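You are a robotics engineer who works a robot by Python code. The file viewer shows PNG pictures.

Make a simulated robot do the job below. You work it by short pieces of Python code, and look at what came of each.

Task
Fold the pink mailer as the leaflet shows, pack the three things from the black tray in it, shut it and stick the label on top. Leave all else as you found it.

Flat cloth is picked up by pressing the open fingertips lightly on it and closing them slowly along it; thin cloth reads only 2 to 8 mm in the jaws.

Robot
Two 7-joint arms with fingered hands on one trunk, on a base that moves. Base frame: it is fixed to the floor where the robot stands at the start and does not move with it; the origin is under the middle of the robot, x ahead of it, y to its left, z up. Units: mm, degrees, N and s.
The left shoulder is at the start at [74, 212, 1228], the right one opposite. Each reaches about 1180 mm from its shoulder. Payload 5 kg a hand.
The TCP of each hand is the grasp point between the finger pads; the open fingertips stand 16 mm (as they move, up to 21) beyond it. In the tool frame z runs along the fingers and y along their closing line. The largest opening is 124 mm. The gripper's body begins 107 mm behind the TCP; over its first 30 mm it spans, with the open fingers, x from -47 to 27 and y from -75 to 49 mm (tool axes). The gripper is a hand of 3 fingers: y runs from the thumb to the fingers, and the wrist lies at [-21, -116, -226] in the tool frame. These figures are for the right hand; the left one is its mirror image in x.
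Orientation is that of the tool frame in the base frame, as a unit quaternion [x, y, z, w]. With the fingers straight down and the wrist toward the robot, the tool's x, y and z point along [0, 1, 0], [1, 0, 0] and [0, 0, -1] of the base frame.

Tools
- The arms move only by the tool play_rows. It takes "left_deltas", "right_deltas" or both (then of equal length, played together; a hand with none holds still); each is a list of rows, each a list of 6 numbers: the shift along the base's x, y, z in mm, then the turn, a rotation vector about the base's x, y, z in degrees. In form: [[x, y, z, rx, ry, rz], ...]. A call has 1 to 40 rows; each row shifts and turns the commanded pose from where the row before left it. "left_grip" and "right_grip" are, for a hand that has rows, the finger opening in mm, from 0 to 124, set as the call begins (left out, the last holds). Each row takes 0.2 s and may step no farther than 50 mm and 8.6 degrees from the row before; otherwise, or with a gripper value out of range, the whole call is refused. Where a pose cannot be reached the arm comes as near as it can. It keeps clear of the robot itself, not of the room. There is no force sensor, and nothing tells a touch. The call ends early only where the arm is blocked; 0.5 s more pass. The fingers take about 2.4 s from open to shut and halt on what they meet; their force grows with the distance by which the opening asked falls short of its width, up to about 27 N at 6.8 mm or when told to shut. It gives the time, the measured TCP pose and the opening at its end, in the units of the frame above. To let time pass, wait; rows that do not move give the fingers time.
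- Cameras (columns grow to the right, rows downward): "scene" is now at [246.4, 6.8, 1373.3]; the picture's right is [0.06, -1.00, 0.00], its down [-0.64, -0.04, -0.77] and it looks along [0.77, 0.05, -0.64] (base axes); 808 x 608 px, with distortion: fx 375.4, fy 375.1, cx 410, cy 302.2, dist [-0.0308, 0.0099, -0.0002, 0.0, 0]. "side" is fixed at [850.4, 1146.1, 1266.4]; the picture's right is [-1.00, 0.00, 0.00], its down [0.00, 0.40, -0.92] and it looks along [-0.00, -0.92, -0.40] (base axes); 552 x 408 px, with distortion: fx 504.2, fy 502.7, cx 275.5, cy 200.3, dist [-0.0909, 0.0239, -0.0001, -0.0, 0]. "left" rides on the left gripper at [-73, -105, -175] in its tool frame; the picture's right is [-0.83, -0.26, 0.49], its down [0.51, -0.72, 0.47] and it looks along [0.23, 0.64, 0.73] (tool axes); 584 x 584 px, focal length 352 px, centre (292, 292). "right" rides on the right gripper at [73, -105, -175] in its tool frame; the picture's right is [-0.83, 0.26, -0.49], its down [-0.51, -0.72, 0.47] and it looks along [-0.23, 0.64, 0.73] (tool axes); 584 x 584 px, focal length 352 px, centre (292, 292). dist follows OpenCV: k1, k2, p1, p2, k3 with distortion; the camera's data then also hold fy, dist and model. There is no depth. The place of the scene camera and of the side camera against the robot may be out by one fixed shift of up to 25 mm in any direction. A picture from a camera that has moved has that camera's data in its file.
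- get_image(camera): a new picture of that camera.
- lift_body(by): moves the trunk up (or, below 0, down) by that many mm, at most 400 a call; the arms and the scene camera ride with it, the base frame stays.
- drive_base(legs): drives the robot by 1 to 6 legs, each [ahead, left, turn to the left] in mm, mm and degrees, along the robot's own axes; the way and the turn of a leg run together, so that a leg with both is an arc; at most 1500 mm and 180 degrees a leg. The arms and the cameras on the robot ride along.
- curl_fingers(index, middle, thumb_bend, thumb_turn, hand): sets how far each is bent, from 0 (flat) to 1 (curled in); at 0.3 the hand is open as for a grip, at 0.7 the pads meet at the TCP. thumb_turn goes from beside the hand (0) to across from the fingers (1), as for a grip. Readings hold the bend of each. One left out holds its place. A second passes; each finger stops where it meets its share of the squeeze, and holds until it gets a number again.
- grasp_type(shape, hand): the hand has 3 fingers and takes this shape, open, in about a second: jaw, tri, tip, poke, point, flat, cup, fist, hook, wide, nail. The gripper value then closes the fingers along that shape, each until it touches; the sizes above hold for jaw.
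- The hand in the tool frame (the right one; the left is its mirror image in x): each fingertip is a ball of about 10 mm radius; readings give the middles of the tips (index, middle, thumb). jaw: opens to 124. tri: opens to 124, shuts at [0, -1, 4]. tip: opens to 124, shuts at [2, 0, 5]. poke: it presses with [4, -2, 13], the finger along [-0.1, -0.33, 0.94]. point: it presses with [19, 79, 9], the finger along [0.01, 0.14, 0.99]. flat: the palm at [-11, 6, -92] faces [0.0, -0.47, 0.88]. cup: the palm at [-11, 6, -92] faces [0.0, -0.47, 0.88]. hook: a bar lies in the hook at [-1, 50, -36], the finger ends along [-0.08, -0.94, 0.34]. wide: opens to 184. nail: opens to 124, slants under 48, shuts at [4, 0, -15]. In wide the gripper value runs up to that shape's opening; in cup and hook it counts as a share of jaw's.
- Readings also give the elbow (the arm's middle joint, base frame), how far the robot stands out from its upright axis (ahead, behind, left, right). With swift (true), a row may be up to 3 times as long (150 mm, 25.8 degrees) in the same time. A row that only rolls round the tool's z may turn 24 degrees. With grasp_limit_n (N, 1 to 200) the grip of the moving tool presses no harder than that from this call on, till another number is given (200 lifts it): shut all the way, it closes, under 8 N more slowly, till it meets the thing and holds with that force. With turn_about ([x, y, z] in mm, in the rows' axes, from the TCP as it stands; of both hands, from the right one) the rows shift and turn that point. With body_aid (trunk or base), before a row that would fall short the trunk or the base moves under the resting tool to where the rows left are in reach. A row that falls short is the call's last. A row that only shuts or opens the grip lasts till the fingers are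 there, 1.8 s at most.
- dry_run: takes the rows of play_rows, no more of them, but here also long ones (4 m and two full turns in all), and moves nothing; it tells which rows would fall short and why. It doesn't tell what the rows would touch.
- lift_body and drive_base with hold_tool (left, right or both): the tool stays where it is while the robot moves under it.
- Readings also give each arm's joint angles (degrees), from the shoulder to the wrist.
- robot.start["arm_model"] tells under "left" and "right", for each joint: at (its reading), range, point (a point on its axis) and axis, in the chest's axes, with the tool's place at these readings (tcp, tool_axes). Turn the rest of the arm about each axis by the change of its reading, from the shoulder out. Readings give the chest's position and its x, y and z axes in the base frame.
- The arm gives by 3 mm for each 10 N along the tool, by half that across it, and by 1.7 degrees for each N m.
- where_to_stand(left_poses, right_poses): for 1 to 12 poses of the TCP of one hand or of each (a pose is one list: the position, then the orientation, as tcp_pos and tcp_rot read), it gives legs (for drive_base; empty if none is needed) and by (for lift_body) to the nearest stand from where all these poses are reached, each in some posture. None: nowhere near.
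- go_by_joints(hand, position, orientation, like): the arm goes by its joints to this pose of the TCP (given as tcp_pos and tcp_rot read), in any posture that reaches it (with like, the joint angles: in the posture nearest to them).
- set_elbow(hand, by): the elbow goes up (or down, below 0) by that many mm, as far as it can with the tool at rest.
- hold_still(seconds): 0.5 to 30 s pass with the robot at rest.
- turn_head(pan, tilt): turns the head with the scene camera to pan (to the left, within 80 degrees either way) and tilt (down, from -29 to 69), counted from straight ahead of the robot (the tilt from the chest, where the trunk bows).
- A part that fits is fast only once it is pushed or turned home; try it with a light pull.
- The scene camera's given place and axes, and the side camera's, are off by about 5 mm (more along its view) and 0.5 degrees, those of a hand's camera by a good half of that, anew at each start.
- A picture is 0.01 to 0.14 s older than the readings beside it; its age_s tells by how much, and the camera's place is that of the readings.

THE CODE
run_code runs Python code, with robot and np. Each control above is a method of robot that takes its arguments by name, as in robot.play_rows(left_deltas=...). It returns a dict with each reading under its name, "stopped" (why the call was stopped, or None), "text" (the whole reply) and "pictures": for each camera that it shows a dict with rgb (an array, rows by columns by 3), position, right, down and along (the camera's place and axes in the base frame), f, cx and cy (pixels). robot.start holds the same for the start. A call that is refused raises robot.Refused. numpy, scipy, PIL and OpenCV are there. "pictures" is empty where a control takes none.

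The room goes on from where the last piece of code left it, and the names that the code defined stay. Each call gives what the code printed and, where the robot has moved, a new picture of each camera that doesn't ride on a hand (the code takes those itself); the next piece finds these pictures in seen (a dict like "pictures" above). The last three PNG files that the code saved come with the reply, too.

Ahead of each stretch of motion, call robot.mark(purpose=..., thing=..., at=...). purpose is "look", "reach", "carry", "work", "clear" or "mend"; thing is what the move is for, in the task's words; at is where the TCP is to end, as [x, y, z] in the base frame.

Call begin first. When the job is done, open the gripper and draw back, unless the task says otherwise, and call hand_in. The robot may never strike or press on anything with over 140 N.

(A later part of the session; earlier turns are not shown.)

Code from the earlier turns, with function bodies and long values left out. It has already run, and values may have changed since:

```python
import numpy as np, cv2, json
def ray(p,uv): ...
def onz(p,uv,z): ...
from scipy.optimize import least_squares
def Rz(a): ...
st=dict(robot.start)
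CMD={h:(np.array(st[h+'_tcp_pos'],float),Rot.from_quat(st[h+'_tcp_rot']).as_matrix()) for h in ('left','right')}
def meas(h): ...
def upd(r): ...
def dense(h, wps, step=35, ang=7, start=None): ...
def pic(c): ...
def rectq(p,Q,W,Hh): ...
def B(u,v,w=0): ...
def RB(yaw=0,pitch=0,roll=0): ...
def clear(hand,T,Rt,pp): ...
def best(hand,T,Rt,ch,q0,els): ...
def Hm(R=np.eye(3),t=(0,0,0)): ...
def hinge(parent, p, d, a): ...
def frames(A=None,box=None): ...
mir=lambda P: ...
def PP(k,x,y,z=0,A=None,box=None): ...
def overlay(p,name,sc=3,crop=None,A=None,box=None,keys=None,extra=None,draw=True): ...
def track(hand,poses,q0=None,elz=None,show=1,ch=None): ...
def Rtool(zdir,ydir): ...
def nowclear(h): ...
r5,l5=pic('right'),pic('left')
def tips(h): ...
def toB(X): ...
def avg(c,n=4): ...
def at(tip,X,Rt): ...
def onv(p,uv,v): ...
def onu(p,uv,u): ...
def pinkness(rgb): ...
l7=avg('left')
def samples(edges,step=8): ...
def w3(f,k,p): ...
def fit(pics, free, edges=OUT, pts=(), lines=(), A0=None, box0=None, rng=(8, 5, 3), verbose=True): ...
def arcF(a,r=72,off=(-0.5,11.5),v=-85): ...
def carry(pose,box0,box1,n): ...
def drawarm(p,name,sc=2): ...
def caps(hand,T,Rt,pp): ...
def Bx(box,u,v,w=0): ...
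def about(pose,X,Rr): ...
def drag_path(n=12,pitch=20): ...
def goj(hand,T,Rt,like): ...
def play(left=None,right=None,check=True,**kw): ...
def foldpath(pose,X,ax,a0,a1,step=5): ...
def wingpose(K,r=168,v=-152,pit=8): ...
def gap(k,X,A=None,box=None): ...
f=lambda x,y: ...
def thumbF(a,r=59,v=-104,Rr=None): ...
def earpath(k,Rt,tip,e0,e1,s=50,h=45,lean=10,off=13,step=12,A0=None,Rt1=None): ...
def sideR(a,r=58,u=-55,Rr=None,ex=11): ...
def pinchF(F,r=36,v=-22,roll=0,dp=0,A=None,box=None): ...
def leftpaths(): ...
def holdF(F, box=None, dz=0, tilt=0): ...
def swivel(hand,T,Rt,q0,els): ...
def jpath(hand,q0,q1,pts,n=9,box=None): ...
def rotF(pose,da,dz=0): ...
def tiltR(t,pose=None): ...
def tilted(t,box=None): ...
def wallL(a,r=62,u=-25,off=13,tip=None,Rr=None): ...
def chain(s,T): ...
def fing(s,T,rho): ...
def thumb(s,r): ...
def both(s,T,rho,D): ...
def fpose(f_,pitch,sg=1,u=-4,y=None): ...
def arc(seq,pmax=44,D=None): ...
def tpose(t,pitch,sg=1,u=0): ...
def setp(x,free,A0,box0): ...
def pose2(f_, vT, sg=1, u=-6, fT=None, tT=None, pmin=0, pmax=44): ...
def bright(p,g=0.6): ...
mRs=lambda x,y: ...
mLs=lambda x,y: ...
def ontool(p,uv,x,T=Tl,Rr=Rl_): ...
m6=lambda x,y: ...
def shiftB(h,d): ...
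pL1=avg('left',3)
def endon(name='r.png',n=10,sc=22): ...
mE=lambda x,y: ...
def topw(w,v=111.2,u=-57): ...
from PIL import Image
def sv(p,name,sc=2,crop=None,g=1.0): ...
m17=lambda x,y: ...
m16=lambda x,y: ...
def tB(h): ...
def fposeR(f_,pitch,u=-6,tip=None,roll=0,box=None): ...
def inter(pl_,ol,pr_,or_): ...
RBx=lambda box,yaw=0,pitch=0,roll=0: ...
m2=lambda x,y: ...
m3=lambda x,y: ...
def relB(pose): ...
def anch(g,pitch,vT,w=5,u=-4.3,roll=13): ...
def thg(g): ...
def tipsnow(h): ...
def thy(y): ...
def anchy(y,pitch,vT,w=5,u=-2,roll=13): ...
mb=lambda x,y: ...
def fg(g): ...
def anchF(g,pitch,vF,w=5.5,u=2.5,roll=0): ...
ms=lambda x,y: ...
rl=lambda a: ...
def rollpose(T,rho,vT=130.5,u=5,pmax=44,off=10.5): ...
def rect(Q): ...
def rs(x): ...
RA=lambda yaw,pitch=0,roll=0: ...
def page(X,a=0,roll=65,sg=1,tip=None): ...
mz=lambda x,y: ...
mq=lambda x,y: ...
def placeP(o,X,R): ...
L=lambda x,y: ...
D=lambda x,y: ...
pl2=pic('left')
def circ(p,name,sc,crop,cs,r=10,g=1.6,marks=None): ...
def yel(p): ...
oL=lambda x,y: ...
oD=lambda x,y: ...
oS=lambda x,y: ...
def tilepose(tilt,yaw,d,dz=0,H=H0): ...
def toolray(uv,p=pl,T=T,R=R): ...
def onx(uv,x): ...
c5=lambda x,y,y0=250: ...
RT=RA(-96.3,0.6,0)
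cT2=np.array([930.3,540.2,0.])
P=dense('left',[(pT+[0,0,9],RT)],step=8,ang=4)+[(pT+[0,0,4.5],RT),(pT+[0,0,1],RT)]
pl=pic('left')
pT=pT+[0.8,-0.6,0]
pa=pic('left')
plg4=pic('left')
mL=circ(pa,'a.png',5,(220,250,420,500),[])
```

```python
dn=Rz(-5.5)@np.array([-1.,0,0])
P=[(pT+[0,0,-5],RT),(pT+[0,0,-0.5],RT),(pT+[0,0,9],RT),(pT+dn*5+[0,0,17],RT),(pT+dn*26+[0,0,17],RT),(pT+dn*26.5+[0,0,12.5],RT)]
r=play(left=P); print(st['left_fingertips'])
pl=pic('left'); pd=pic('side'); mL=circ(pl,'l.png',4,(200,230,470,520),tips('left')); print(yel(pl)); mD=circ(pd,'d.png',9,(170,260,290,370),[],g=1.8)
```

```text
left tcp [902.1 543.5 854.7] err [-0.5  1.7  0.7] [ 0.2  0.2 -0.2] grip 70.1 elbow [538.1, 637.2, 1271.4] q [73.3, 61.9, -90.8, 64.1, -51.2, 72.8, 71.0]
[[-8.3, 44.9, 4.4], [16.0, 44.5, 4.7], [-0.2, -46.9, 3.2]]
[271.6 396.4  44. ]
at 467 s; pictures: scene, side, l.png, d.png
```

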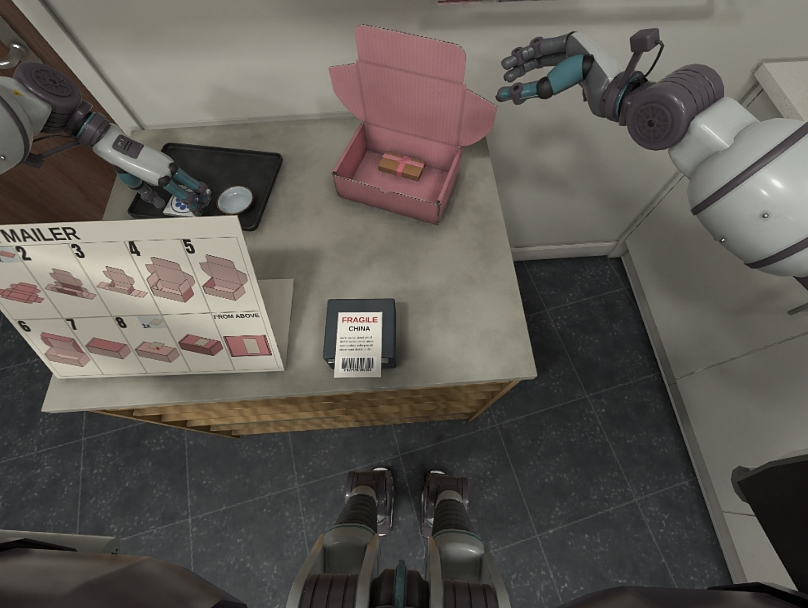

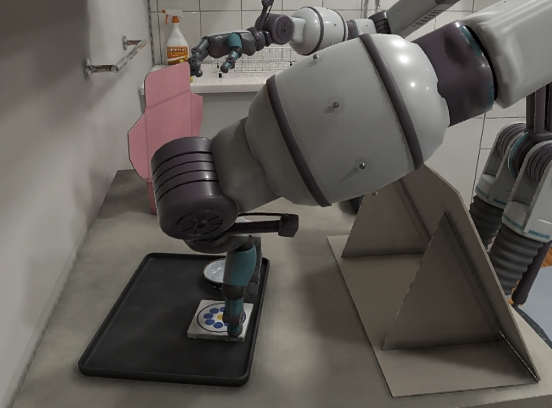

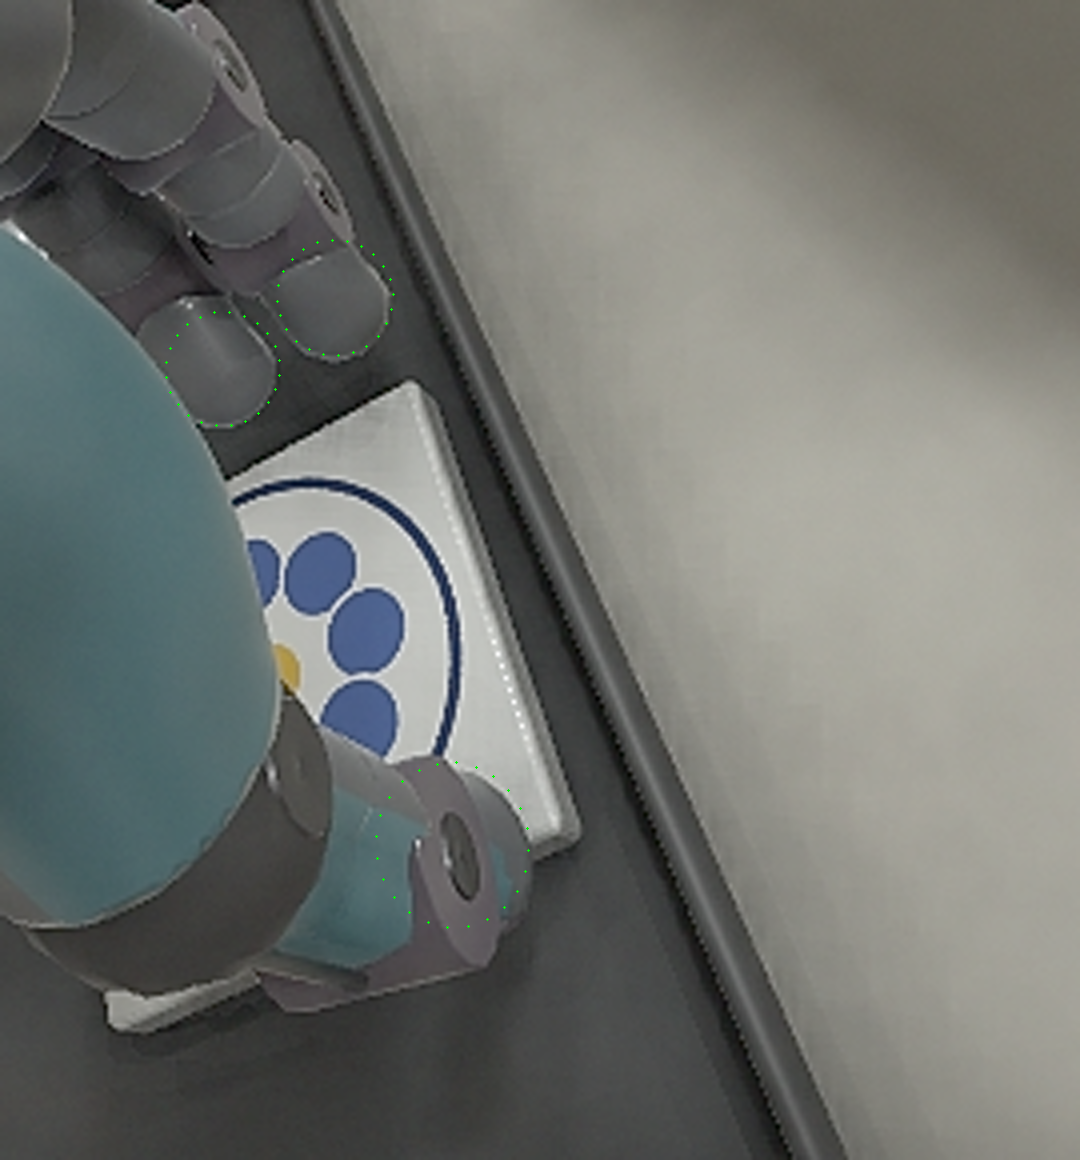

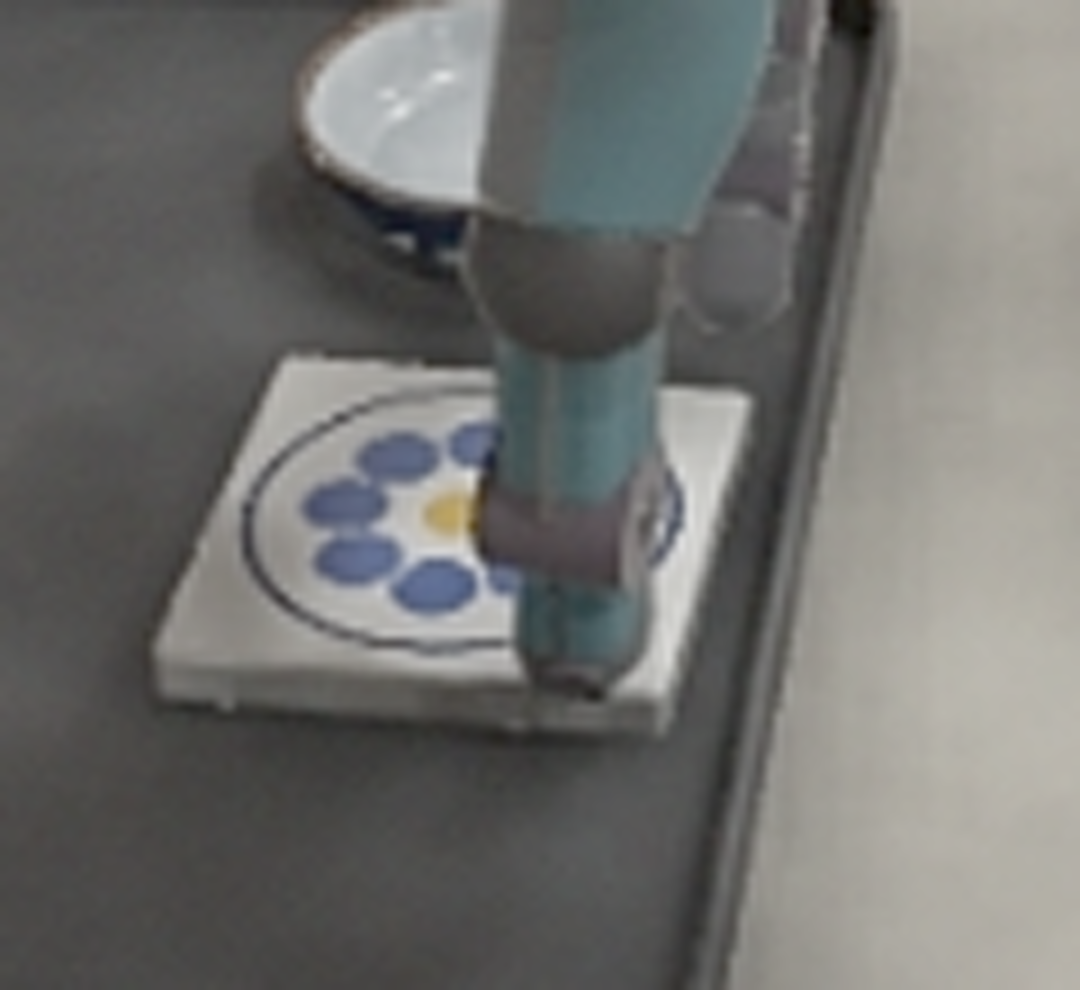

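```python
g_=[k for k,v in globals().items() if isinstance(v,dict) and 'rgb' in v and v['rgb'].shape[0]==584]
print(len(g_),g_)
n=len(g_); cols=6; rows=(n+cols-1)//cols; M=np.zeros((rows*260,cols*260,3),np.uint8)
for i,k in enumerate(g_):
    im=cv2.resize(np.clip(globals()[k]['rgb'],0,255).astype(np.uint8),(260,260),interpolation=cv2.INTER_AREA).copy(); cv2.putText(im,k,(4,18),0,.6,(255,255,0),2)
    M[i//cols*260:(i//cols+1)*260,i%cols*260:(i%cols+1)*260]=im
Image.fromarray(M).save('a.png')
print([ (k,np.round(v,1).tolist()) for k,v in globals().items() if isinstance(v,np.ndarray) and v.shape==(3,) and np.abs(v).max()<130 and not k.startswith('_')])
```

```text
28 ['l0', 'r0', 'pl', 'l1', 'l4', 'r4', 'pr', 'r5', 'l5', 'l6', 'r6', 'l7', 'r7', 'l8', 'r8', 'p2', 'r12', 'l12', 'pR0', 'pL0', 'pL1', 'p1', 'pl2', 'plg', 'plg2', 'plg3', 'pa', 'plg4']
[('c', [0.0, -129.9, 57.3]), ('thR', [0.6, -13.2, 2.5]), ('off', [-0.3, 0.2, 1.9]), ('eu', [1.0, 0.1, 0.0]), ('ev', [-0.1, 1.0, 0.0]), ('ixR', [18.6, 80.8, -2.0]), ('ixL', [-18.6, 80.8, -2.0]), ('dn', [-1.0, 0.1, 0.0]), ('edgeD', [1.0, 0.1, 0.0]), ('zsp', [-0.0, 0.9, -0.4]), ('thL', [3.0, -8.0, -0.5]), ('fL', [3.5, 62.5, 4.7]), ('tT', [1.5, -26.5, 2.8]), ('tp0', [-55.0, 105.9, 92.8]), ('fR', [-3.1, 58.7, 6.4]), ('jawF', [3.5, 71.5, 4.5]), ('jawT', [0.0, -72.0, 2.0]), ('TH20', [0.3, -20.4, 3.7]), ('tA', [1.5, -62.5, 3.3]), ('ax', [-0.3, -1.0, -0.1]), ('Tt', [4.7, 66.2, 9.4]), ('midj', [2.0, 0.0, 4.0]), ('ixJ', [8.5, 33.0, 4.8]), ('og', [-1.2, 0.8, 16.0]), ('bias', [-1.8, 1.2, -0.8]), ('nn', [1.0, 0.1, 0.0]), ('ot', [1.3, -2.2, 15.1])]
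at 467 s; pictures: a.png
```

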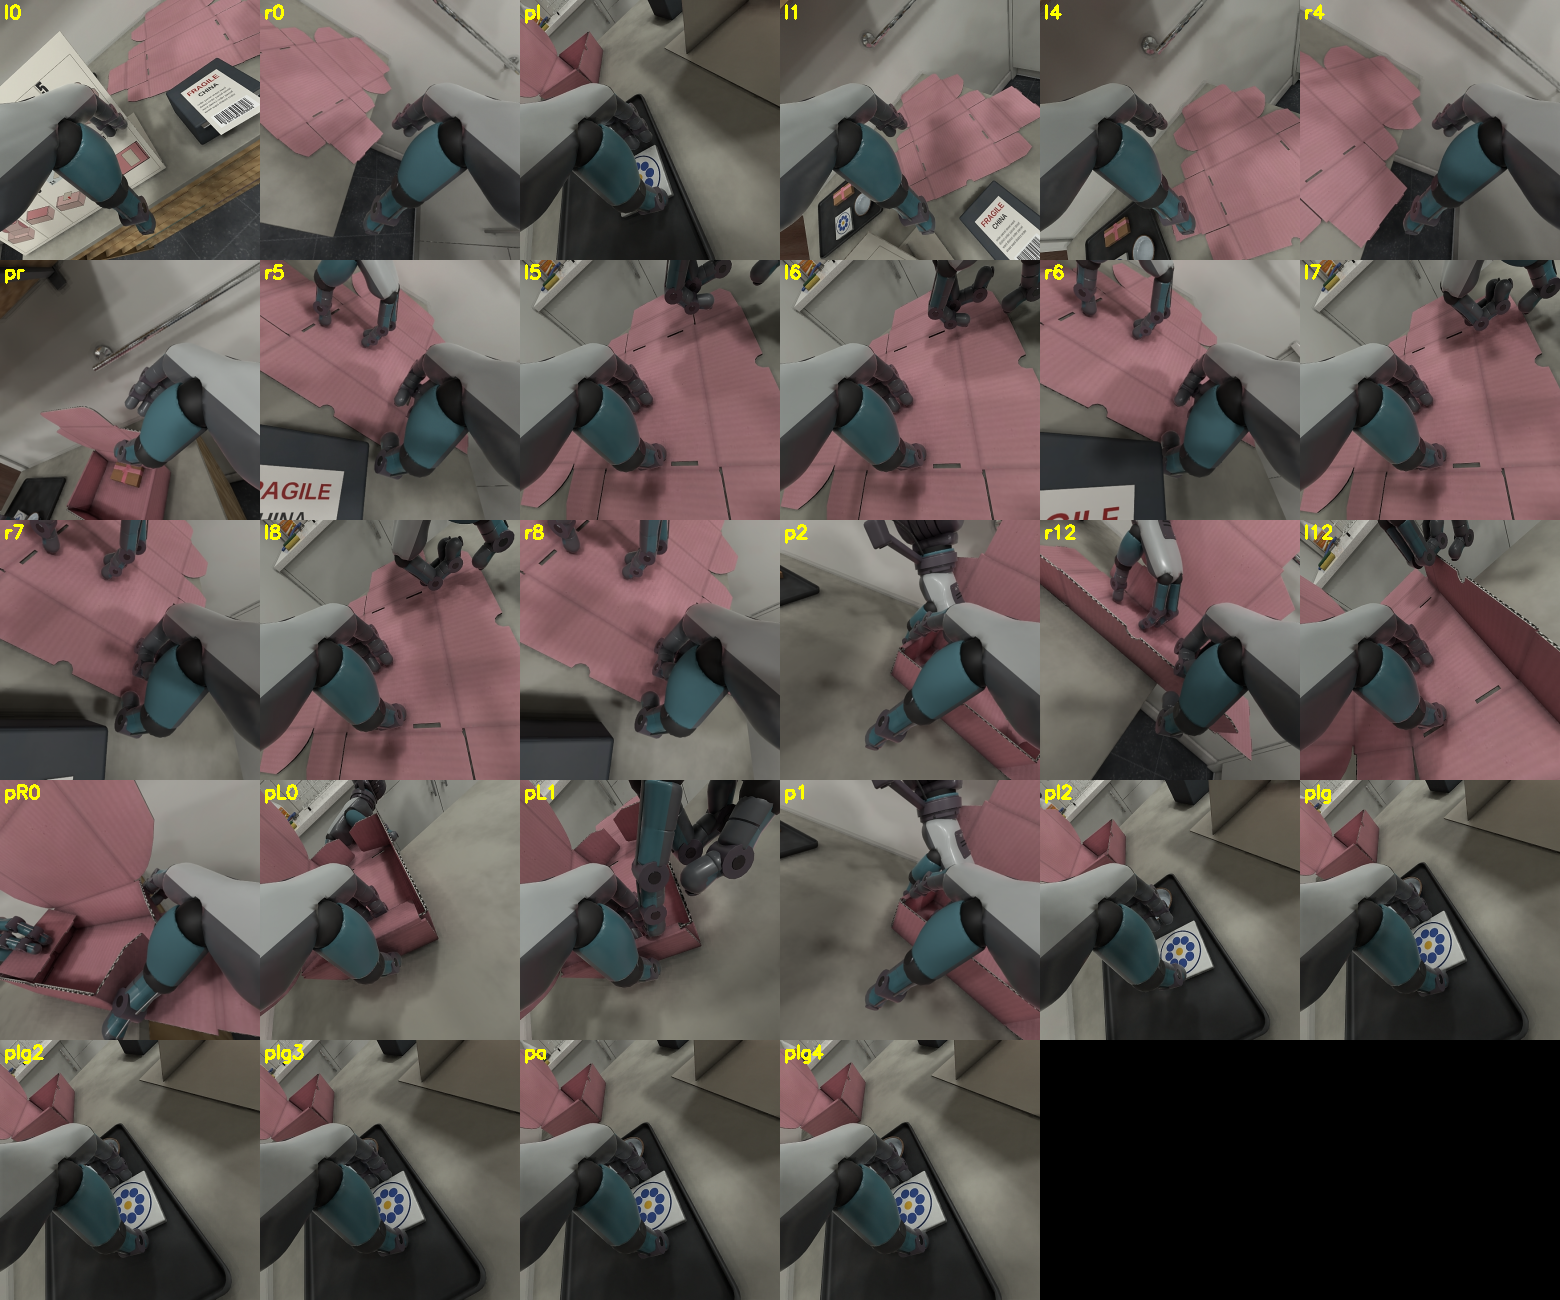

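```python
sv(l7,'a.png',5,(300,0,560,190),g=1.8); sv(pL1,'b.png',4,(230,100,560,380),g=1.8); sv(r5,'c.png',5,(80,30,340,220),g=1.8)
```

```text
at 467 s; pictures: a.png, b.png, c.png
```

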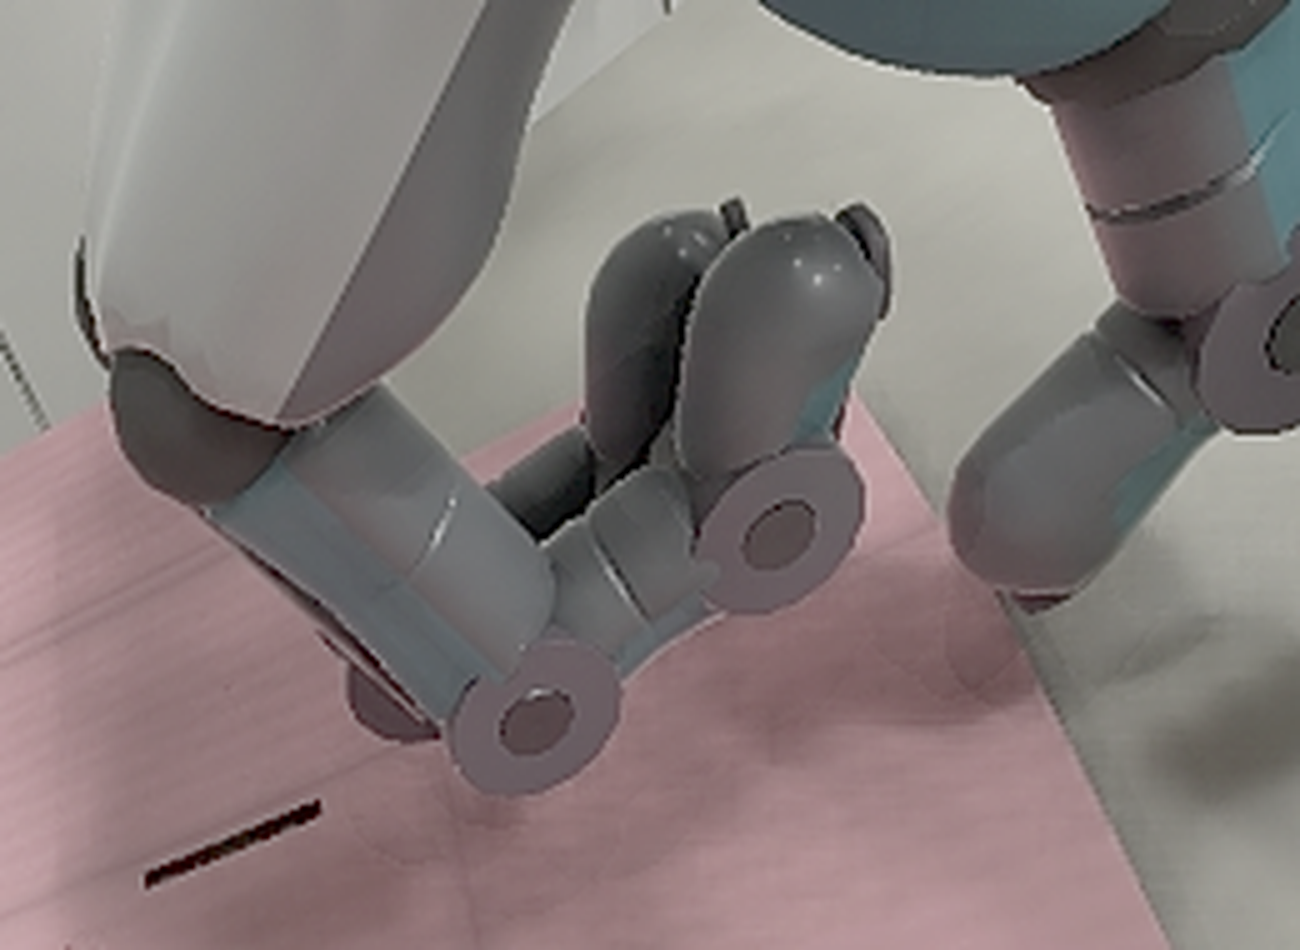

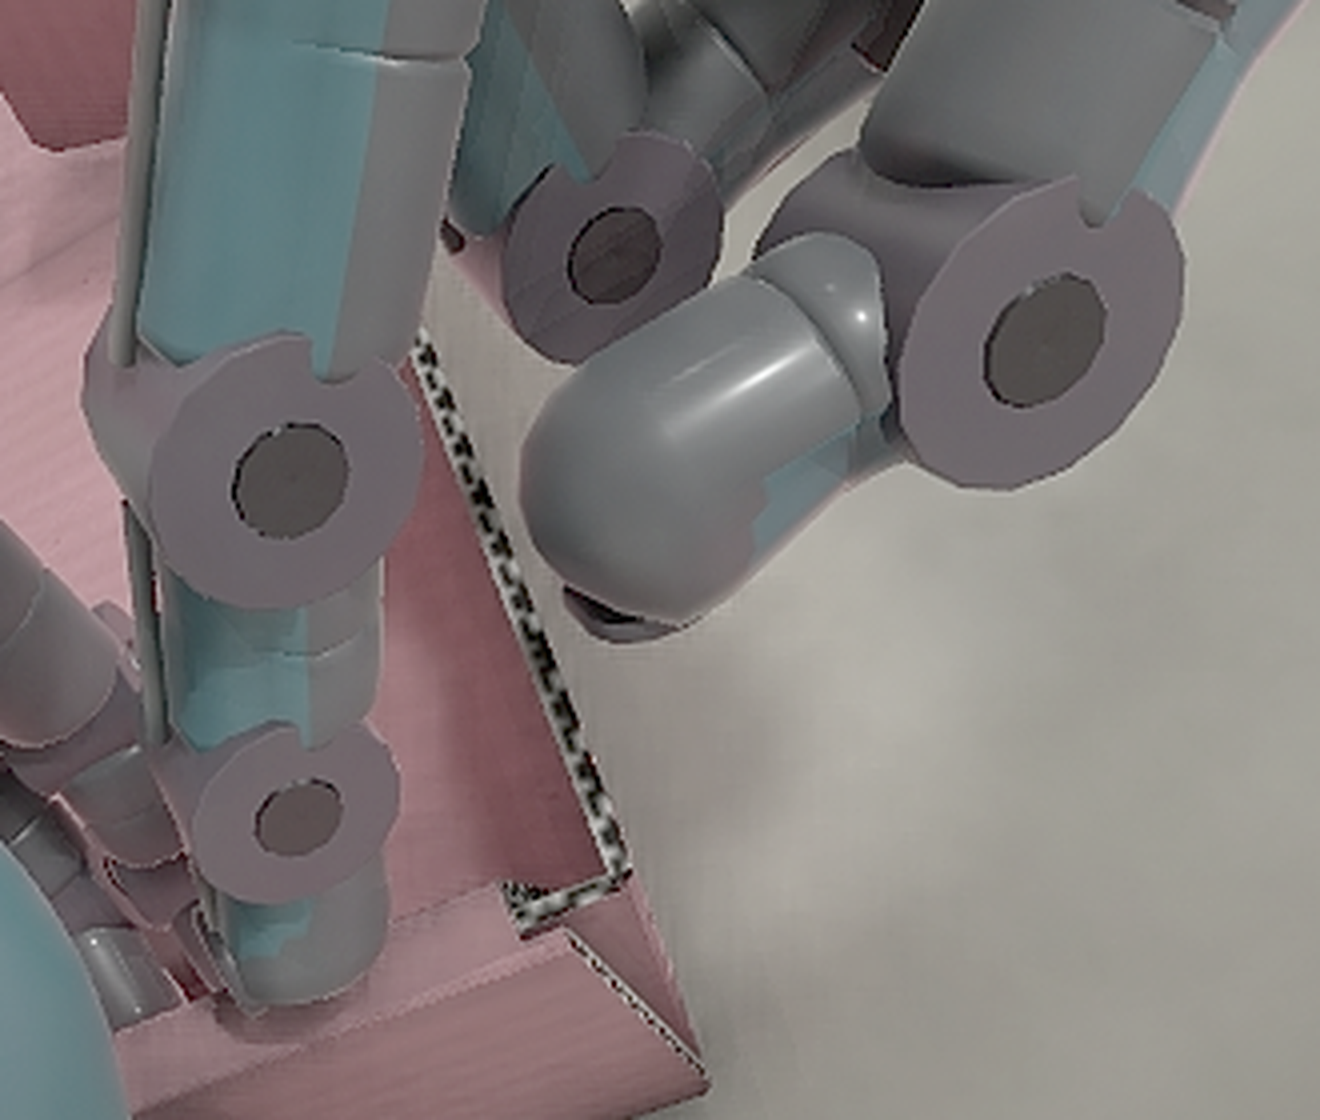

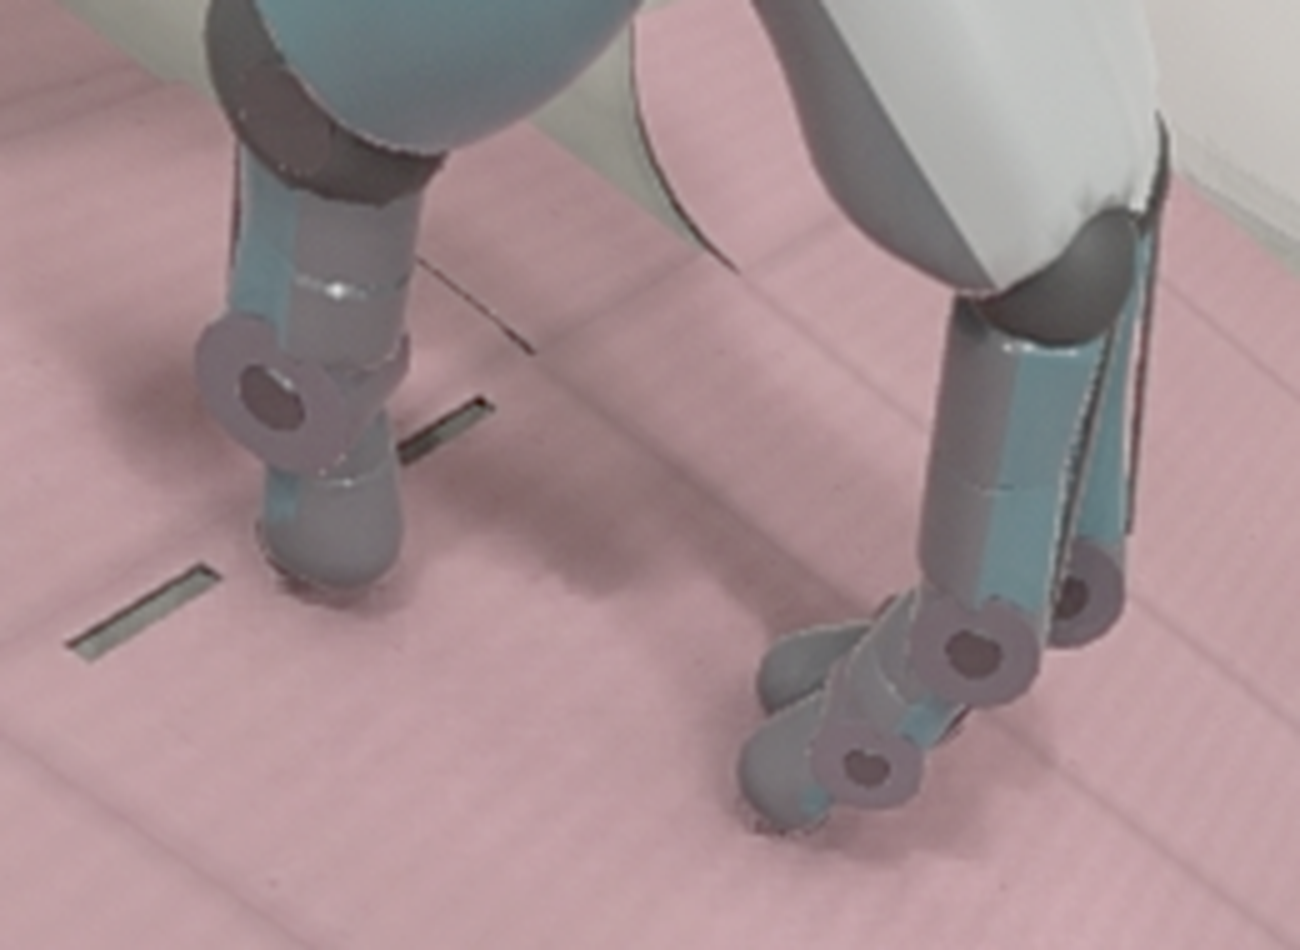

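```python
ps=avg('scene',8); pd=avg('side',8); pl=avg('left',4)
def rimpts(p,crop):
    a=p['rgb'][crop[1]:crop[3],crop[0]:crop[2]].astype(float); m=(a[...,0]-a[...,2]>14)&(a[...,0]>a[...,1]*1.12)
    ys,xs=np.nonzero(m); return np.c_[xs+crop[0],ys+crop[1]].astype(float)
obs=[(ps,rimpts(ps,(212,180,258,216))+[22/14,-.2]),(pd,rimpts(pd,(198,255,228,290))+[-14/12,.5])]
print([len(o[1]) for o in obs])
def rs(x): return np.concatenate([[np.linalg.norm(onz(p,u,x[2])[:2]-x[:2])-x[3] for u in U] for p,U in obs])
so=least_squares(rs,[929,430,845.5,40.8],loss='soft_l1'); print(so.x,np.std(so.fun)); bw=so.x
C=np.array([[bw[0]+bw[3]*np.cos(t),bw[1]+bw[3]*np.sin(t),bw[2]] for t in np.linspace(0,6.28,16)])
mS=circ(ps,'s.png',14,(200,170,270,230),[],marks=C); mD=circ(pd,'d.png',12,(190,245,270,305),[],marks=C,g=2)
```

```text
[11, 2]
[928.7 427.5 844.5  40.8] 0.47868112157580744
at 467 s; pictures: s.png, d.png
```

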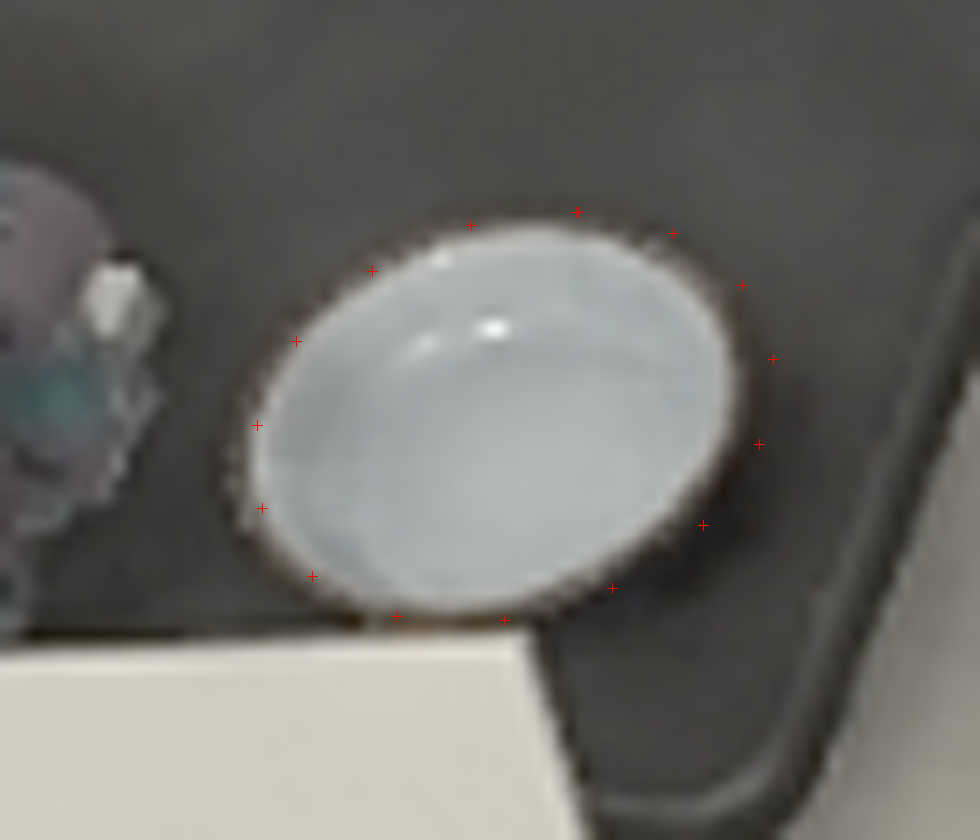

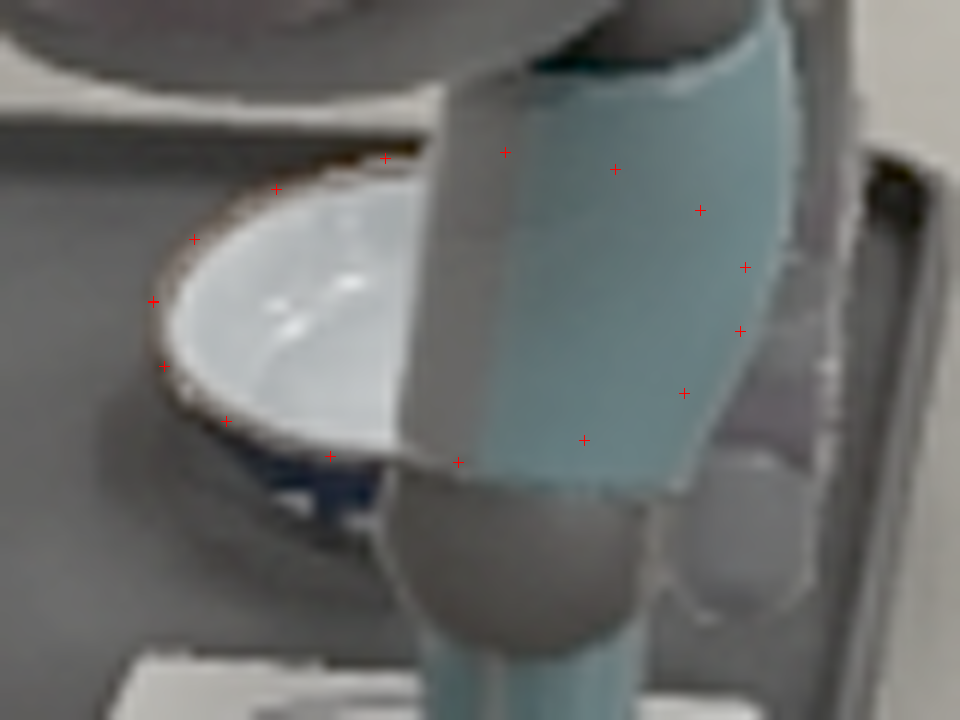

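```python
cB=np.array([928.5,428.3,0])
for yw,ro in ((-100,0),(-60,0),(-45,0),(-35,0),(-125,0)):
    Rb=RA(yw,0.6,ro); pB=cB-Rb@np.array([2,0,0])*[1,1,0]+[0,0,845.5]
    P=dense('left',[(np.array([915,520,880.]),RA(-90,.6,0)),(pB+[0,0,35],Rb),(pB,Rb)],step=30)
    print(yw); o=track('left',P,show=100)
```

```text
-100
0 [909. 531. 867.] [ 74.  63. -90.  66. -51.  71.  75.] 0.0 [ 533.  639. 1273.] {'leaf': (46, 'bulb')}
7 [927. 429. 846.] [ 74.  56. -92.  70. -54.  68.  78.] 0.0 [ 572.  610. 1257.] {'leaf': (55, 'bulb')}
-60
0 [909. 531. 867.] [ 74.  63. -90.  66. -51.  71.  75.] 0.0 [ 533.  639. 1273.] {'leaf': (46, 'bulb')}
8 [927. 427. 846.] [ 74.  66. -95.  85. -60.  38. 116.] 0.0 [ 512.  652. 1280.] {'leaf': (12, 'bulb')}
-45
0 [909. 531. 867.] [ 74.  63. -90.  66. -51.  71.  75.] 0.0 [ 533.  639. 1273.] {'leaf': (46, 'bulb')}
10 [927. 427. 846.] [  76.   68. -100.   91.  -73.   27.  141.] 0.0 [ 500.  660. 1292.] {'leaf': (6, 'bulb')}
-35
0 [909. 531. 867.] [ 74.  63. -90.  66. -51.  71.  75.] 0.0 [ 533.  639. 1273.] {'leaf': (46, 'bulb')}
11 [927. 427. 846.] [  77.   69. -102.   94.  -91.   23.  166.] 0.0 [ 494.  664. 1297.] {'leaf': (0, 'bulb')}
-125
0 [909. 531. 867.] [ 74.  63. -90.  66. -51.  71.  75.] 0.0 [ 533.  639. 1273.] {'leaf': (46, 'bulb')}
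9 [927. 429. 846.] [ 76.  50. -92.  63. -59.  83.  59.] 0.0 [ 612.  576. 1249.] {'leaf': (75, 'fore')}
at 467 s; pictures: none, as the robot has not moved
```

```python
mS=circ(ps,'s.png',12,(205,140,295,235),[],g=2.0); mL=circ(pl2,'l.png',8,(235,195,330,300),[],g=2.2)
```

```text
at 467 s; pictures: s.png, l.png
```

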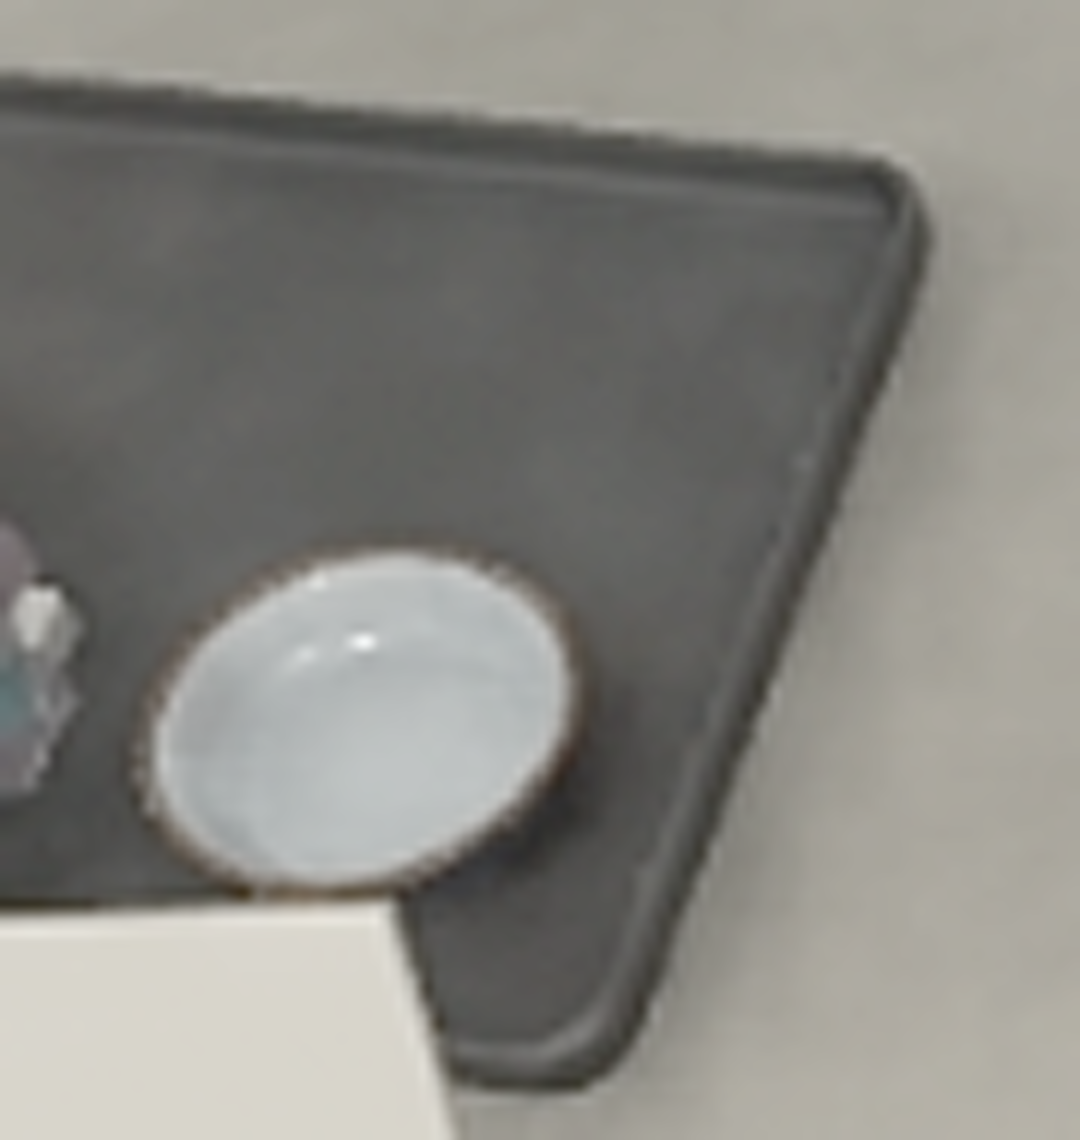

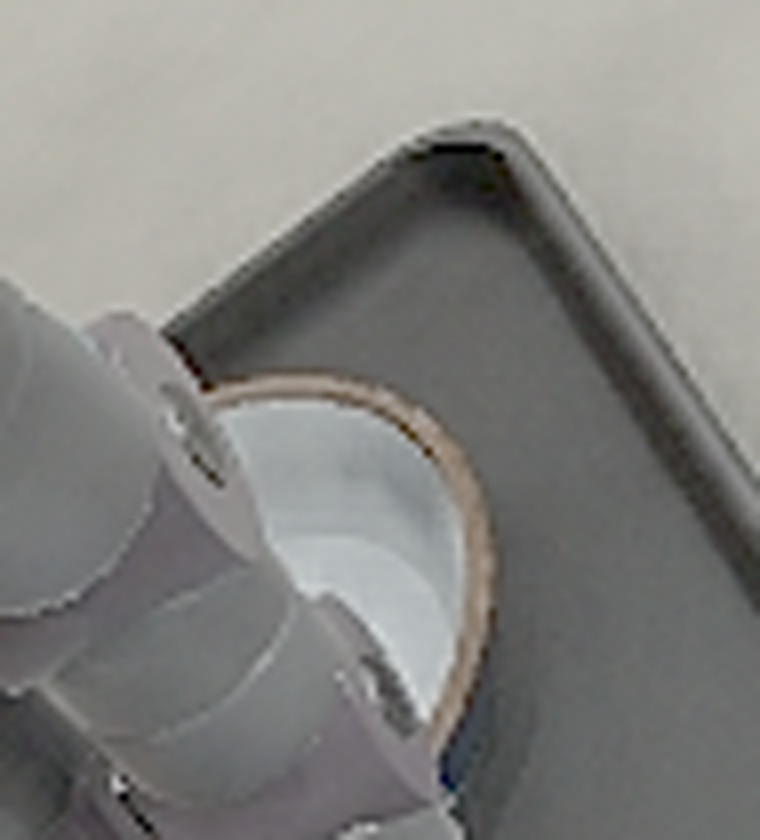

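```python
for z in (834,837,840):
    print(z,[onz(ps,mS(*q)+[22/14,-.2],z).round(1)[:2] for q in [(630,970),(715,740),(812,465),(895,240)]], 'hand top silhouette',[onz(pl2,mL(*q)+[.6,.4],z).round(1)[:2] for q in [(380,162),(270,245),(170,322)]])
print('floor line',[onz(pl2,mL(*q)+[.6,.4],827.5).round(1)[:2] for q in [(400,215),(260,330)]], 'outer foot',[onz(ps,mS(*q)+[22/14,-.2],821).round(1)[:2] for q in [(665,990),(765,700),(925,270)]])
```

```text
834 [array([882. , 370.4]), array([934.5, 366.2]), array([1001.1,  361.7]), array([1059. ,  357.2])] hand top silhouette [array([877.2, 369.2]), array([894.7, 367.5]), array([911. , 366.2])]
837 [array([879.9, 368.8]), array([932.1, 364.6]), array([998.4, 360.2]), array([1056.1,  355.7])] hand top silhouette [array([877.3, 373.2]), array([894.5, 371.6]), array([910.6, 370.3])]
840 [array([877.7, 367.2]), array([929.8, 363. ]), array([995.7, 358.6]), array([1053.2,  354.1])] hand top silhouette [array([877.3, 377.3]), array([894.3, 375.6]), array([910.1, 374.4])]
floor line [array([879.5, 371.7]), array([902.7, 371.1])] outer foot [array([887.2, 369.8]), array([954.8, 365.5]), array([1064.1,  356.2])]
at 467 s; pictures: none, as the robot has not moved
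```

```python
Rb=RA(-96,0.6,0); pB=cB-Rb@np.array([2.5,3,0])*[1,1,0]+[1,-1.2,846.3]
robot.mark(purpose='reach',thing='bowl',at=list(pB))
P=dense('left',[(np.array([915,520,874.]),Rb),(pB+[0,5,30],Rb),(pB+[0,0,20],Rb)],step=32)
r=play(left=P,lg=92); print(nowclear('left'),tips('left'))
pl=pic('left'); pd=pic('side')
C=np.array([[cB[0]+41*np.cos(t),cB[1]+41*np.sin(t),844.5] for t in np.linspace(0,6.28,24)])
mL=circ(pl,'l.png',4.5,(200,240,420,490),tips('left'),marks=C); mD=circ(pd,'d.png',10,(185,225,285,320),tips('left'),marks=C,g=2)
```

```text
left tcp [928.2 431.4 866.3] err [0.9 1.1 0. ] [0.1 0.1 0. ] grip 90.8 elbow [561.9, 618.8, 1269.8] q [76.1, 58.5, -92.5, 73.2, -54.0, 65.9, 82.7]
{'leaf': (60, 'bulb')} [[913.8 377.7 861.8]
 [938.4 375.2 861.8]
 [933.6 486.9 861.4]]
at 469 s; pictures: scene, side, l.png, d.png
```

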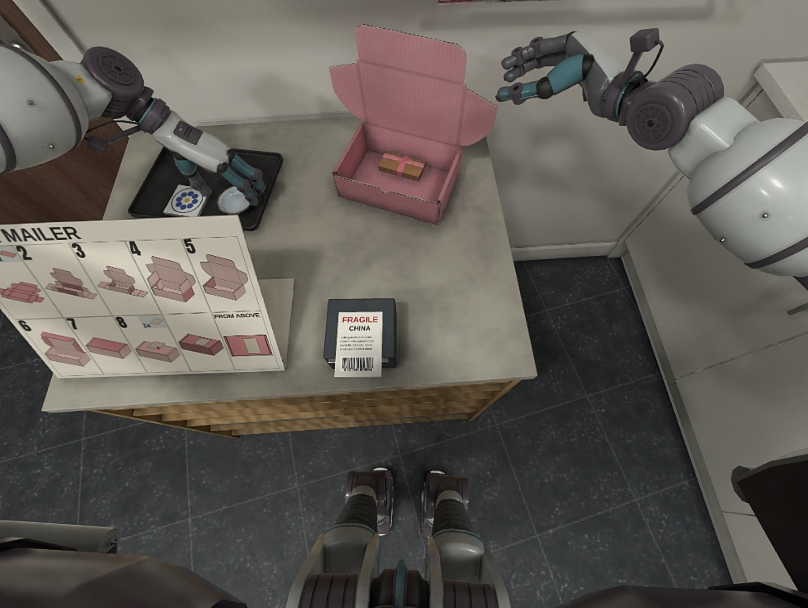

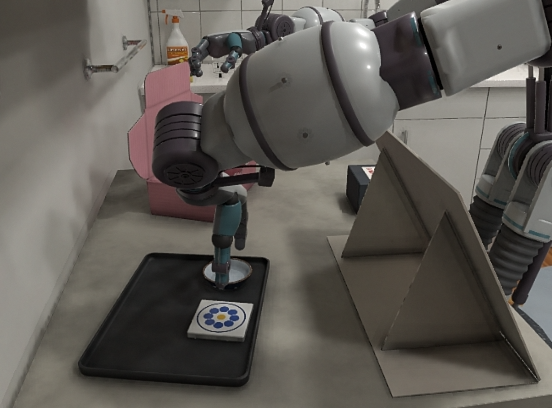

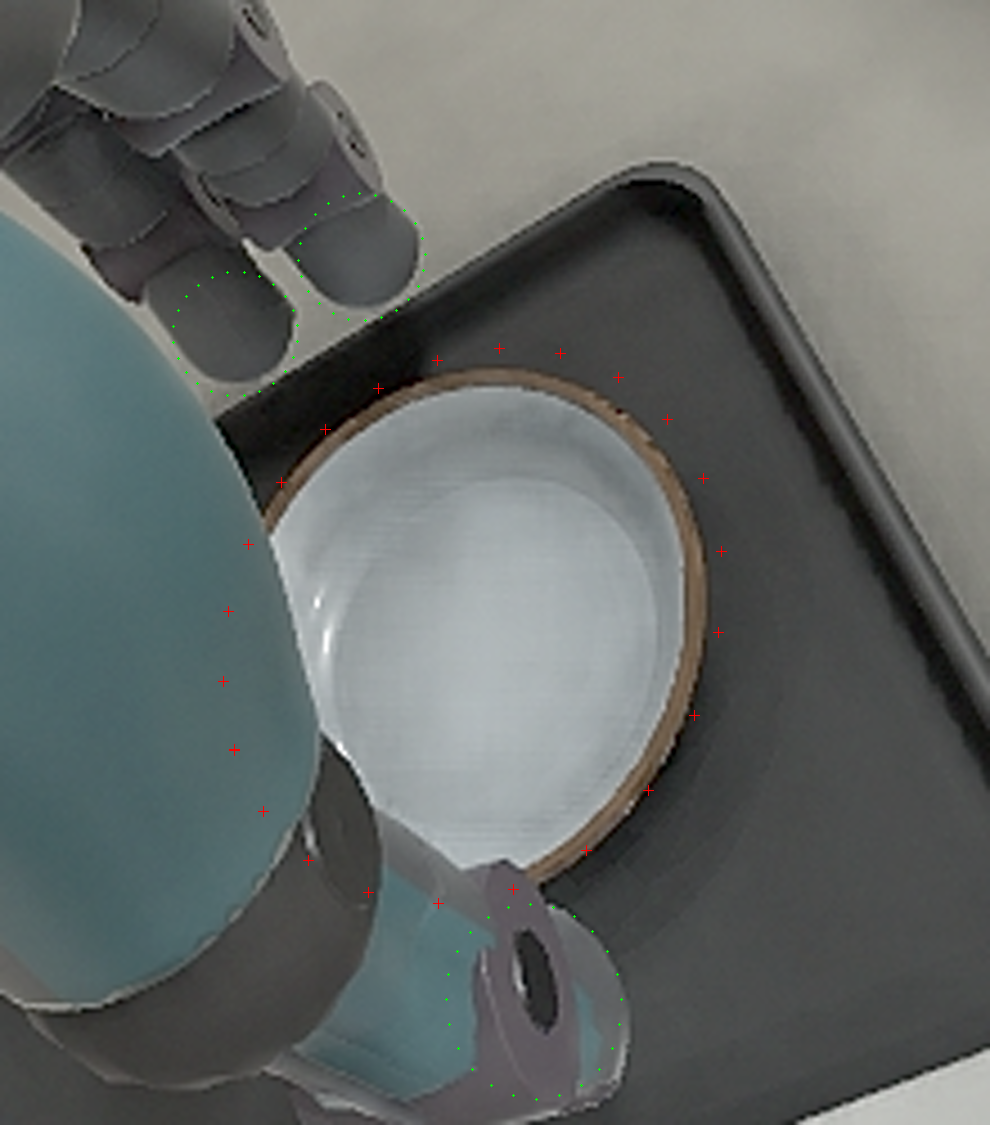

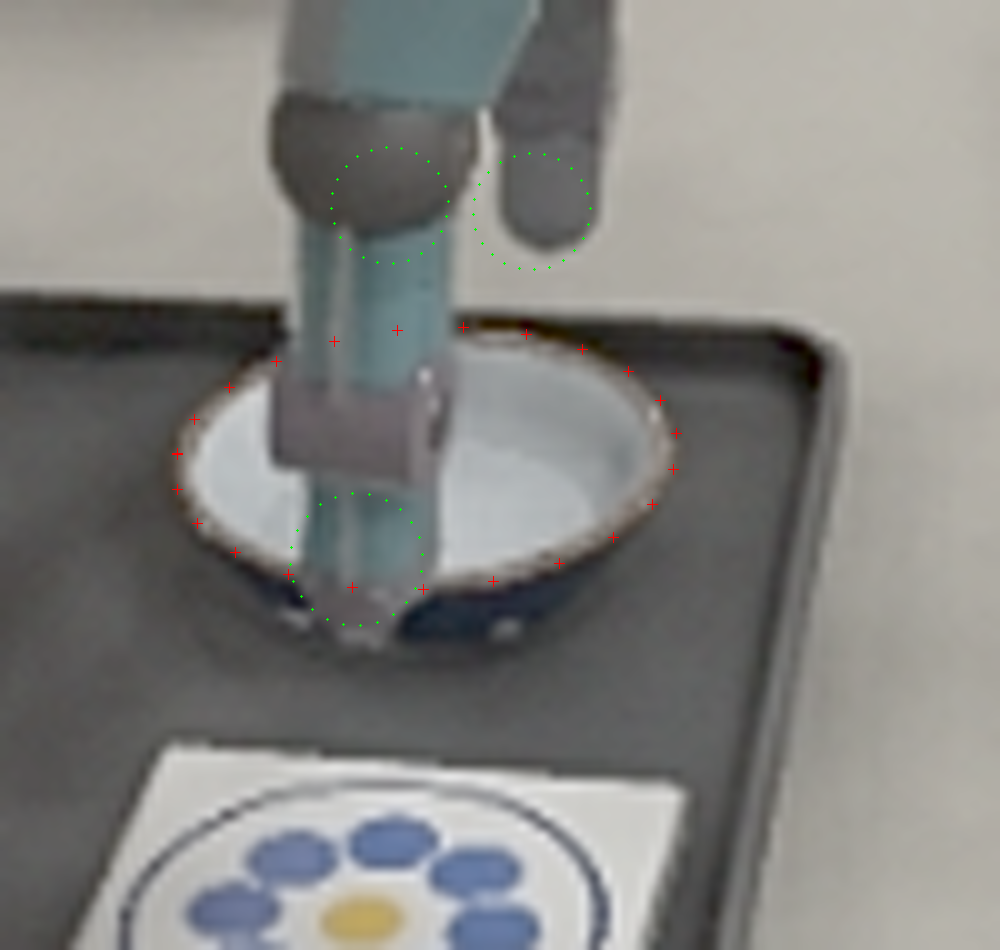

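```python
UL=np.array([mL(*q) for q in [(275,513),(340,432),(420,386),(505,377),(590,398),(660,455),(695,560),(688,680),(650,770),(590,845),(545,873)]])+[.6,.4]
UD=np.array([mD(*q) for q in [(182,460),(205,405),(260,363),(500,328),(590,350),(655,402),(673,450),(650,505),(570,560),(480,586),(250,558),(200,515)]])+[-1.2,.5]
US=rimpts(ps,(212,180,258,216))+[22/14,-.2]
obs=[(pl,UL),(pd,UD),(ps,US)]
so=least_squares(rs,[929,430,845.5,40.8],loss='soft_l1'); print(so.x,np.std(so.fun))
print([onz(pl,mL(*q)+[.6,.4],834.7).round(1) for q in [(220,418),(420,297),(600,187)]])
```

```text
[930.1 428.1 842.7  40.3] 1.3695763484289512
[array([957.7, 365. , 834.7]), array([914.5, 369.1, 834.7]), array([878. , 372.4, 834.7])]
at 469 s; pictures: none, as the robot has not moved
```

```python
pB=np.array([928.2,432.8,844.6])
r=play(left=[(pB+[0,-2.2,12],Rb),(pB+[0,-1.5,5],Rb),(pB+[0,0,0],Rb)],lg=88); print(tips('left'))
r=play(left=[(pB+[0,0.3,0],Rb)]*3,lg=72,grasp_limit_n=8); print(tips('left'),st['left_fingertips'])
gB=meas('left'); plb=pic('left'); mL=circ(plb,'a.png',4,(200,240,420,490),tips('left'))
robot.mark(purpose='carry',thing='bowl',at=list(B(-25,-15,18)))
r=play(left=[(pB+[0,.3,z],Rb) for z in (2,5,9)])
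pl=pic('left'); mL=circ(pl,'l.png',4,(200,240,420,490),tips('left'))
```

```text
left tcp [928.7 432.7 845.8] err [ 0.5 -0.1  1.2] [0.1 0.1 0.2] grip 88.2 elbow [567.7, 614.4, 1258.1] q [74.4, 57.3, -92.3, 70.8, -53.6, 65.4, 80.7]
[[914.9 379.6 841.3]
 [939.1 377.5 841.5]
 [934.  487.4 841.7]]
left tcp [928.4 433.6 845.1] err [0.2 0.5 0.5] [0.1 0.1 0.2] grip 72.4 elbow [568.6, 615.5, 1254.5] q [74.3, 57.4, -92.3, 70.8, -53.6, 65.4, 80.7]
[[914.8 389.6 840.5]
 [940.1 386.6 840.5]
 [933.4 481.4 840.6]] [[-9.0, 45.1, 5.0], [16.4, 45.5, 4.9], [0.1, -48.1, 4.1]]
left tcp [928.2 434.4 853.5] err [ 0.   1.3 -0.1] [0.2 0.2 0.2] grip 72.9 elbow [565.7, 618.5, 1261.7] q [74.8, 57.7, -92.2, 71.4, -53.8, 65.7, 81.3]
at 473 s; pictures: scene, side, a.png, l.png
```

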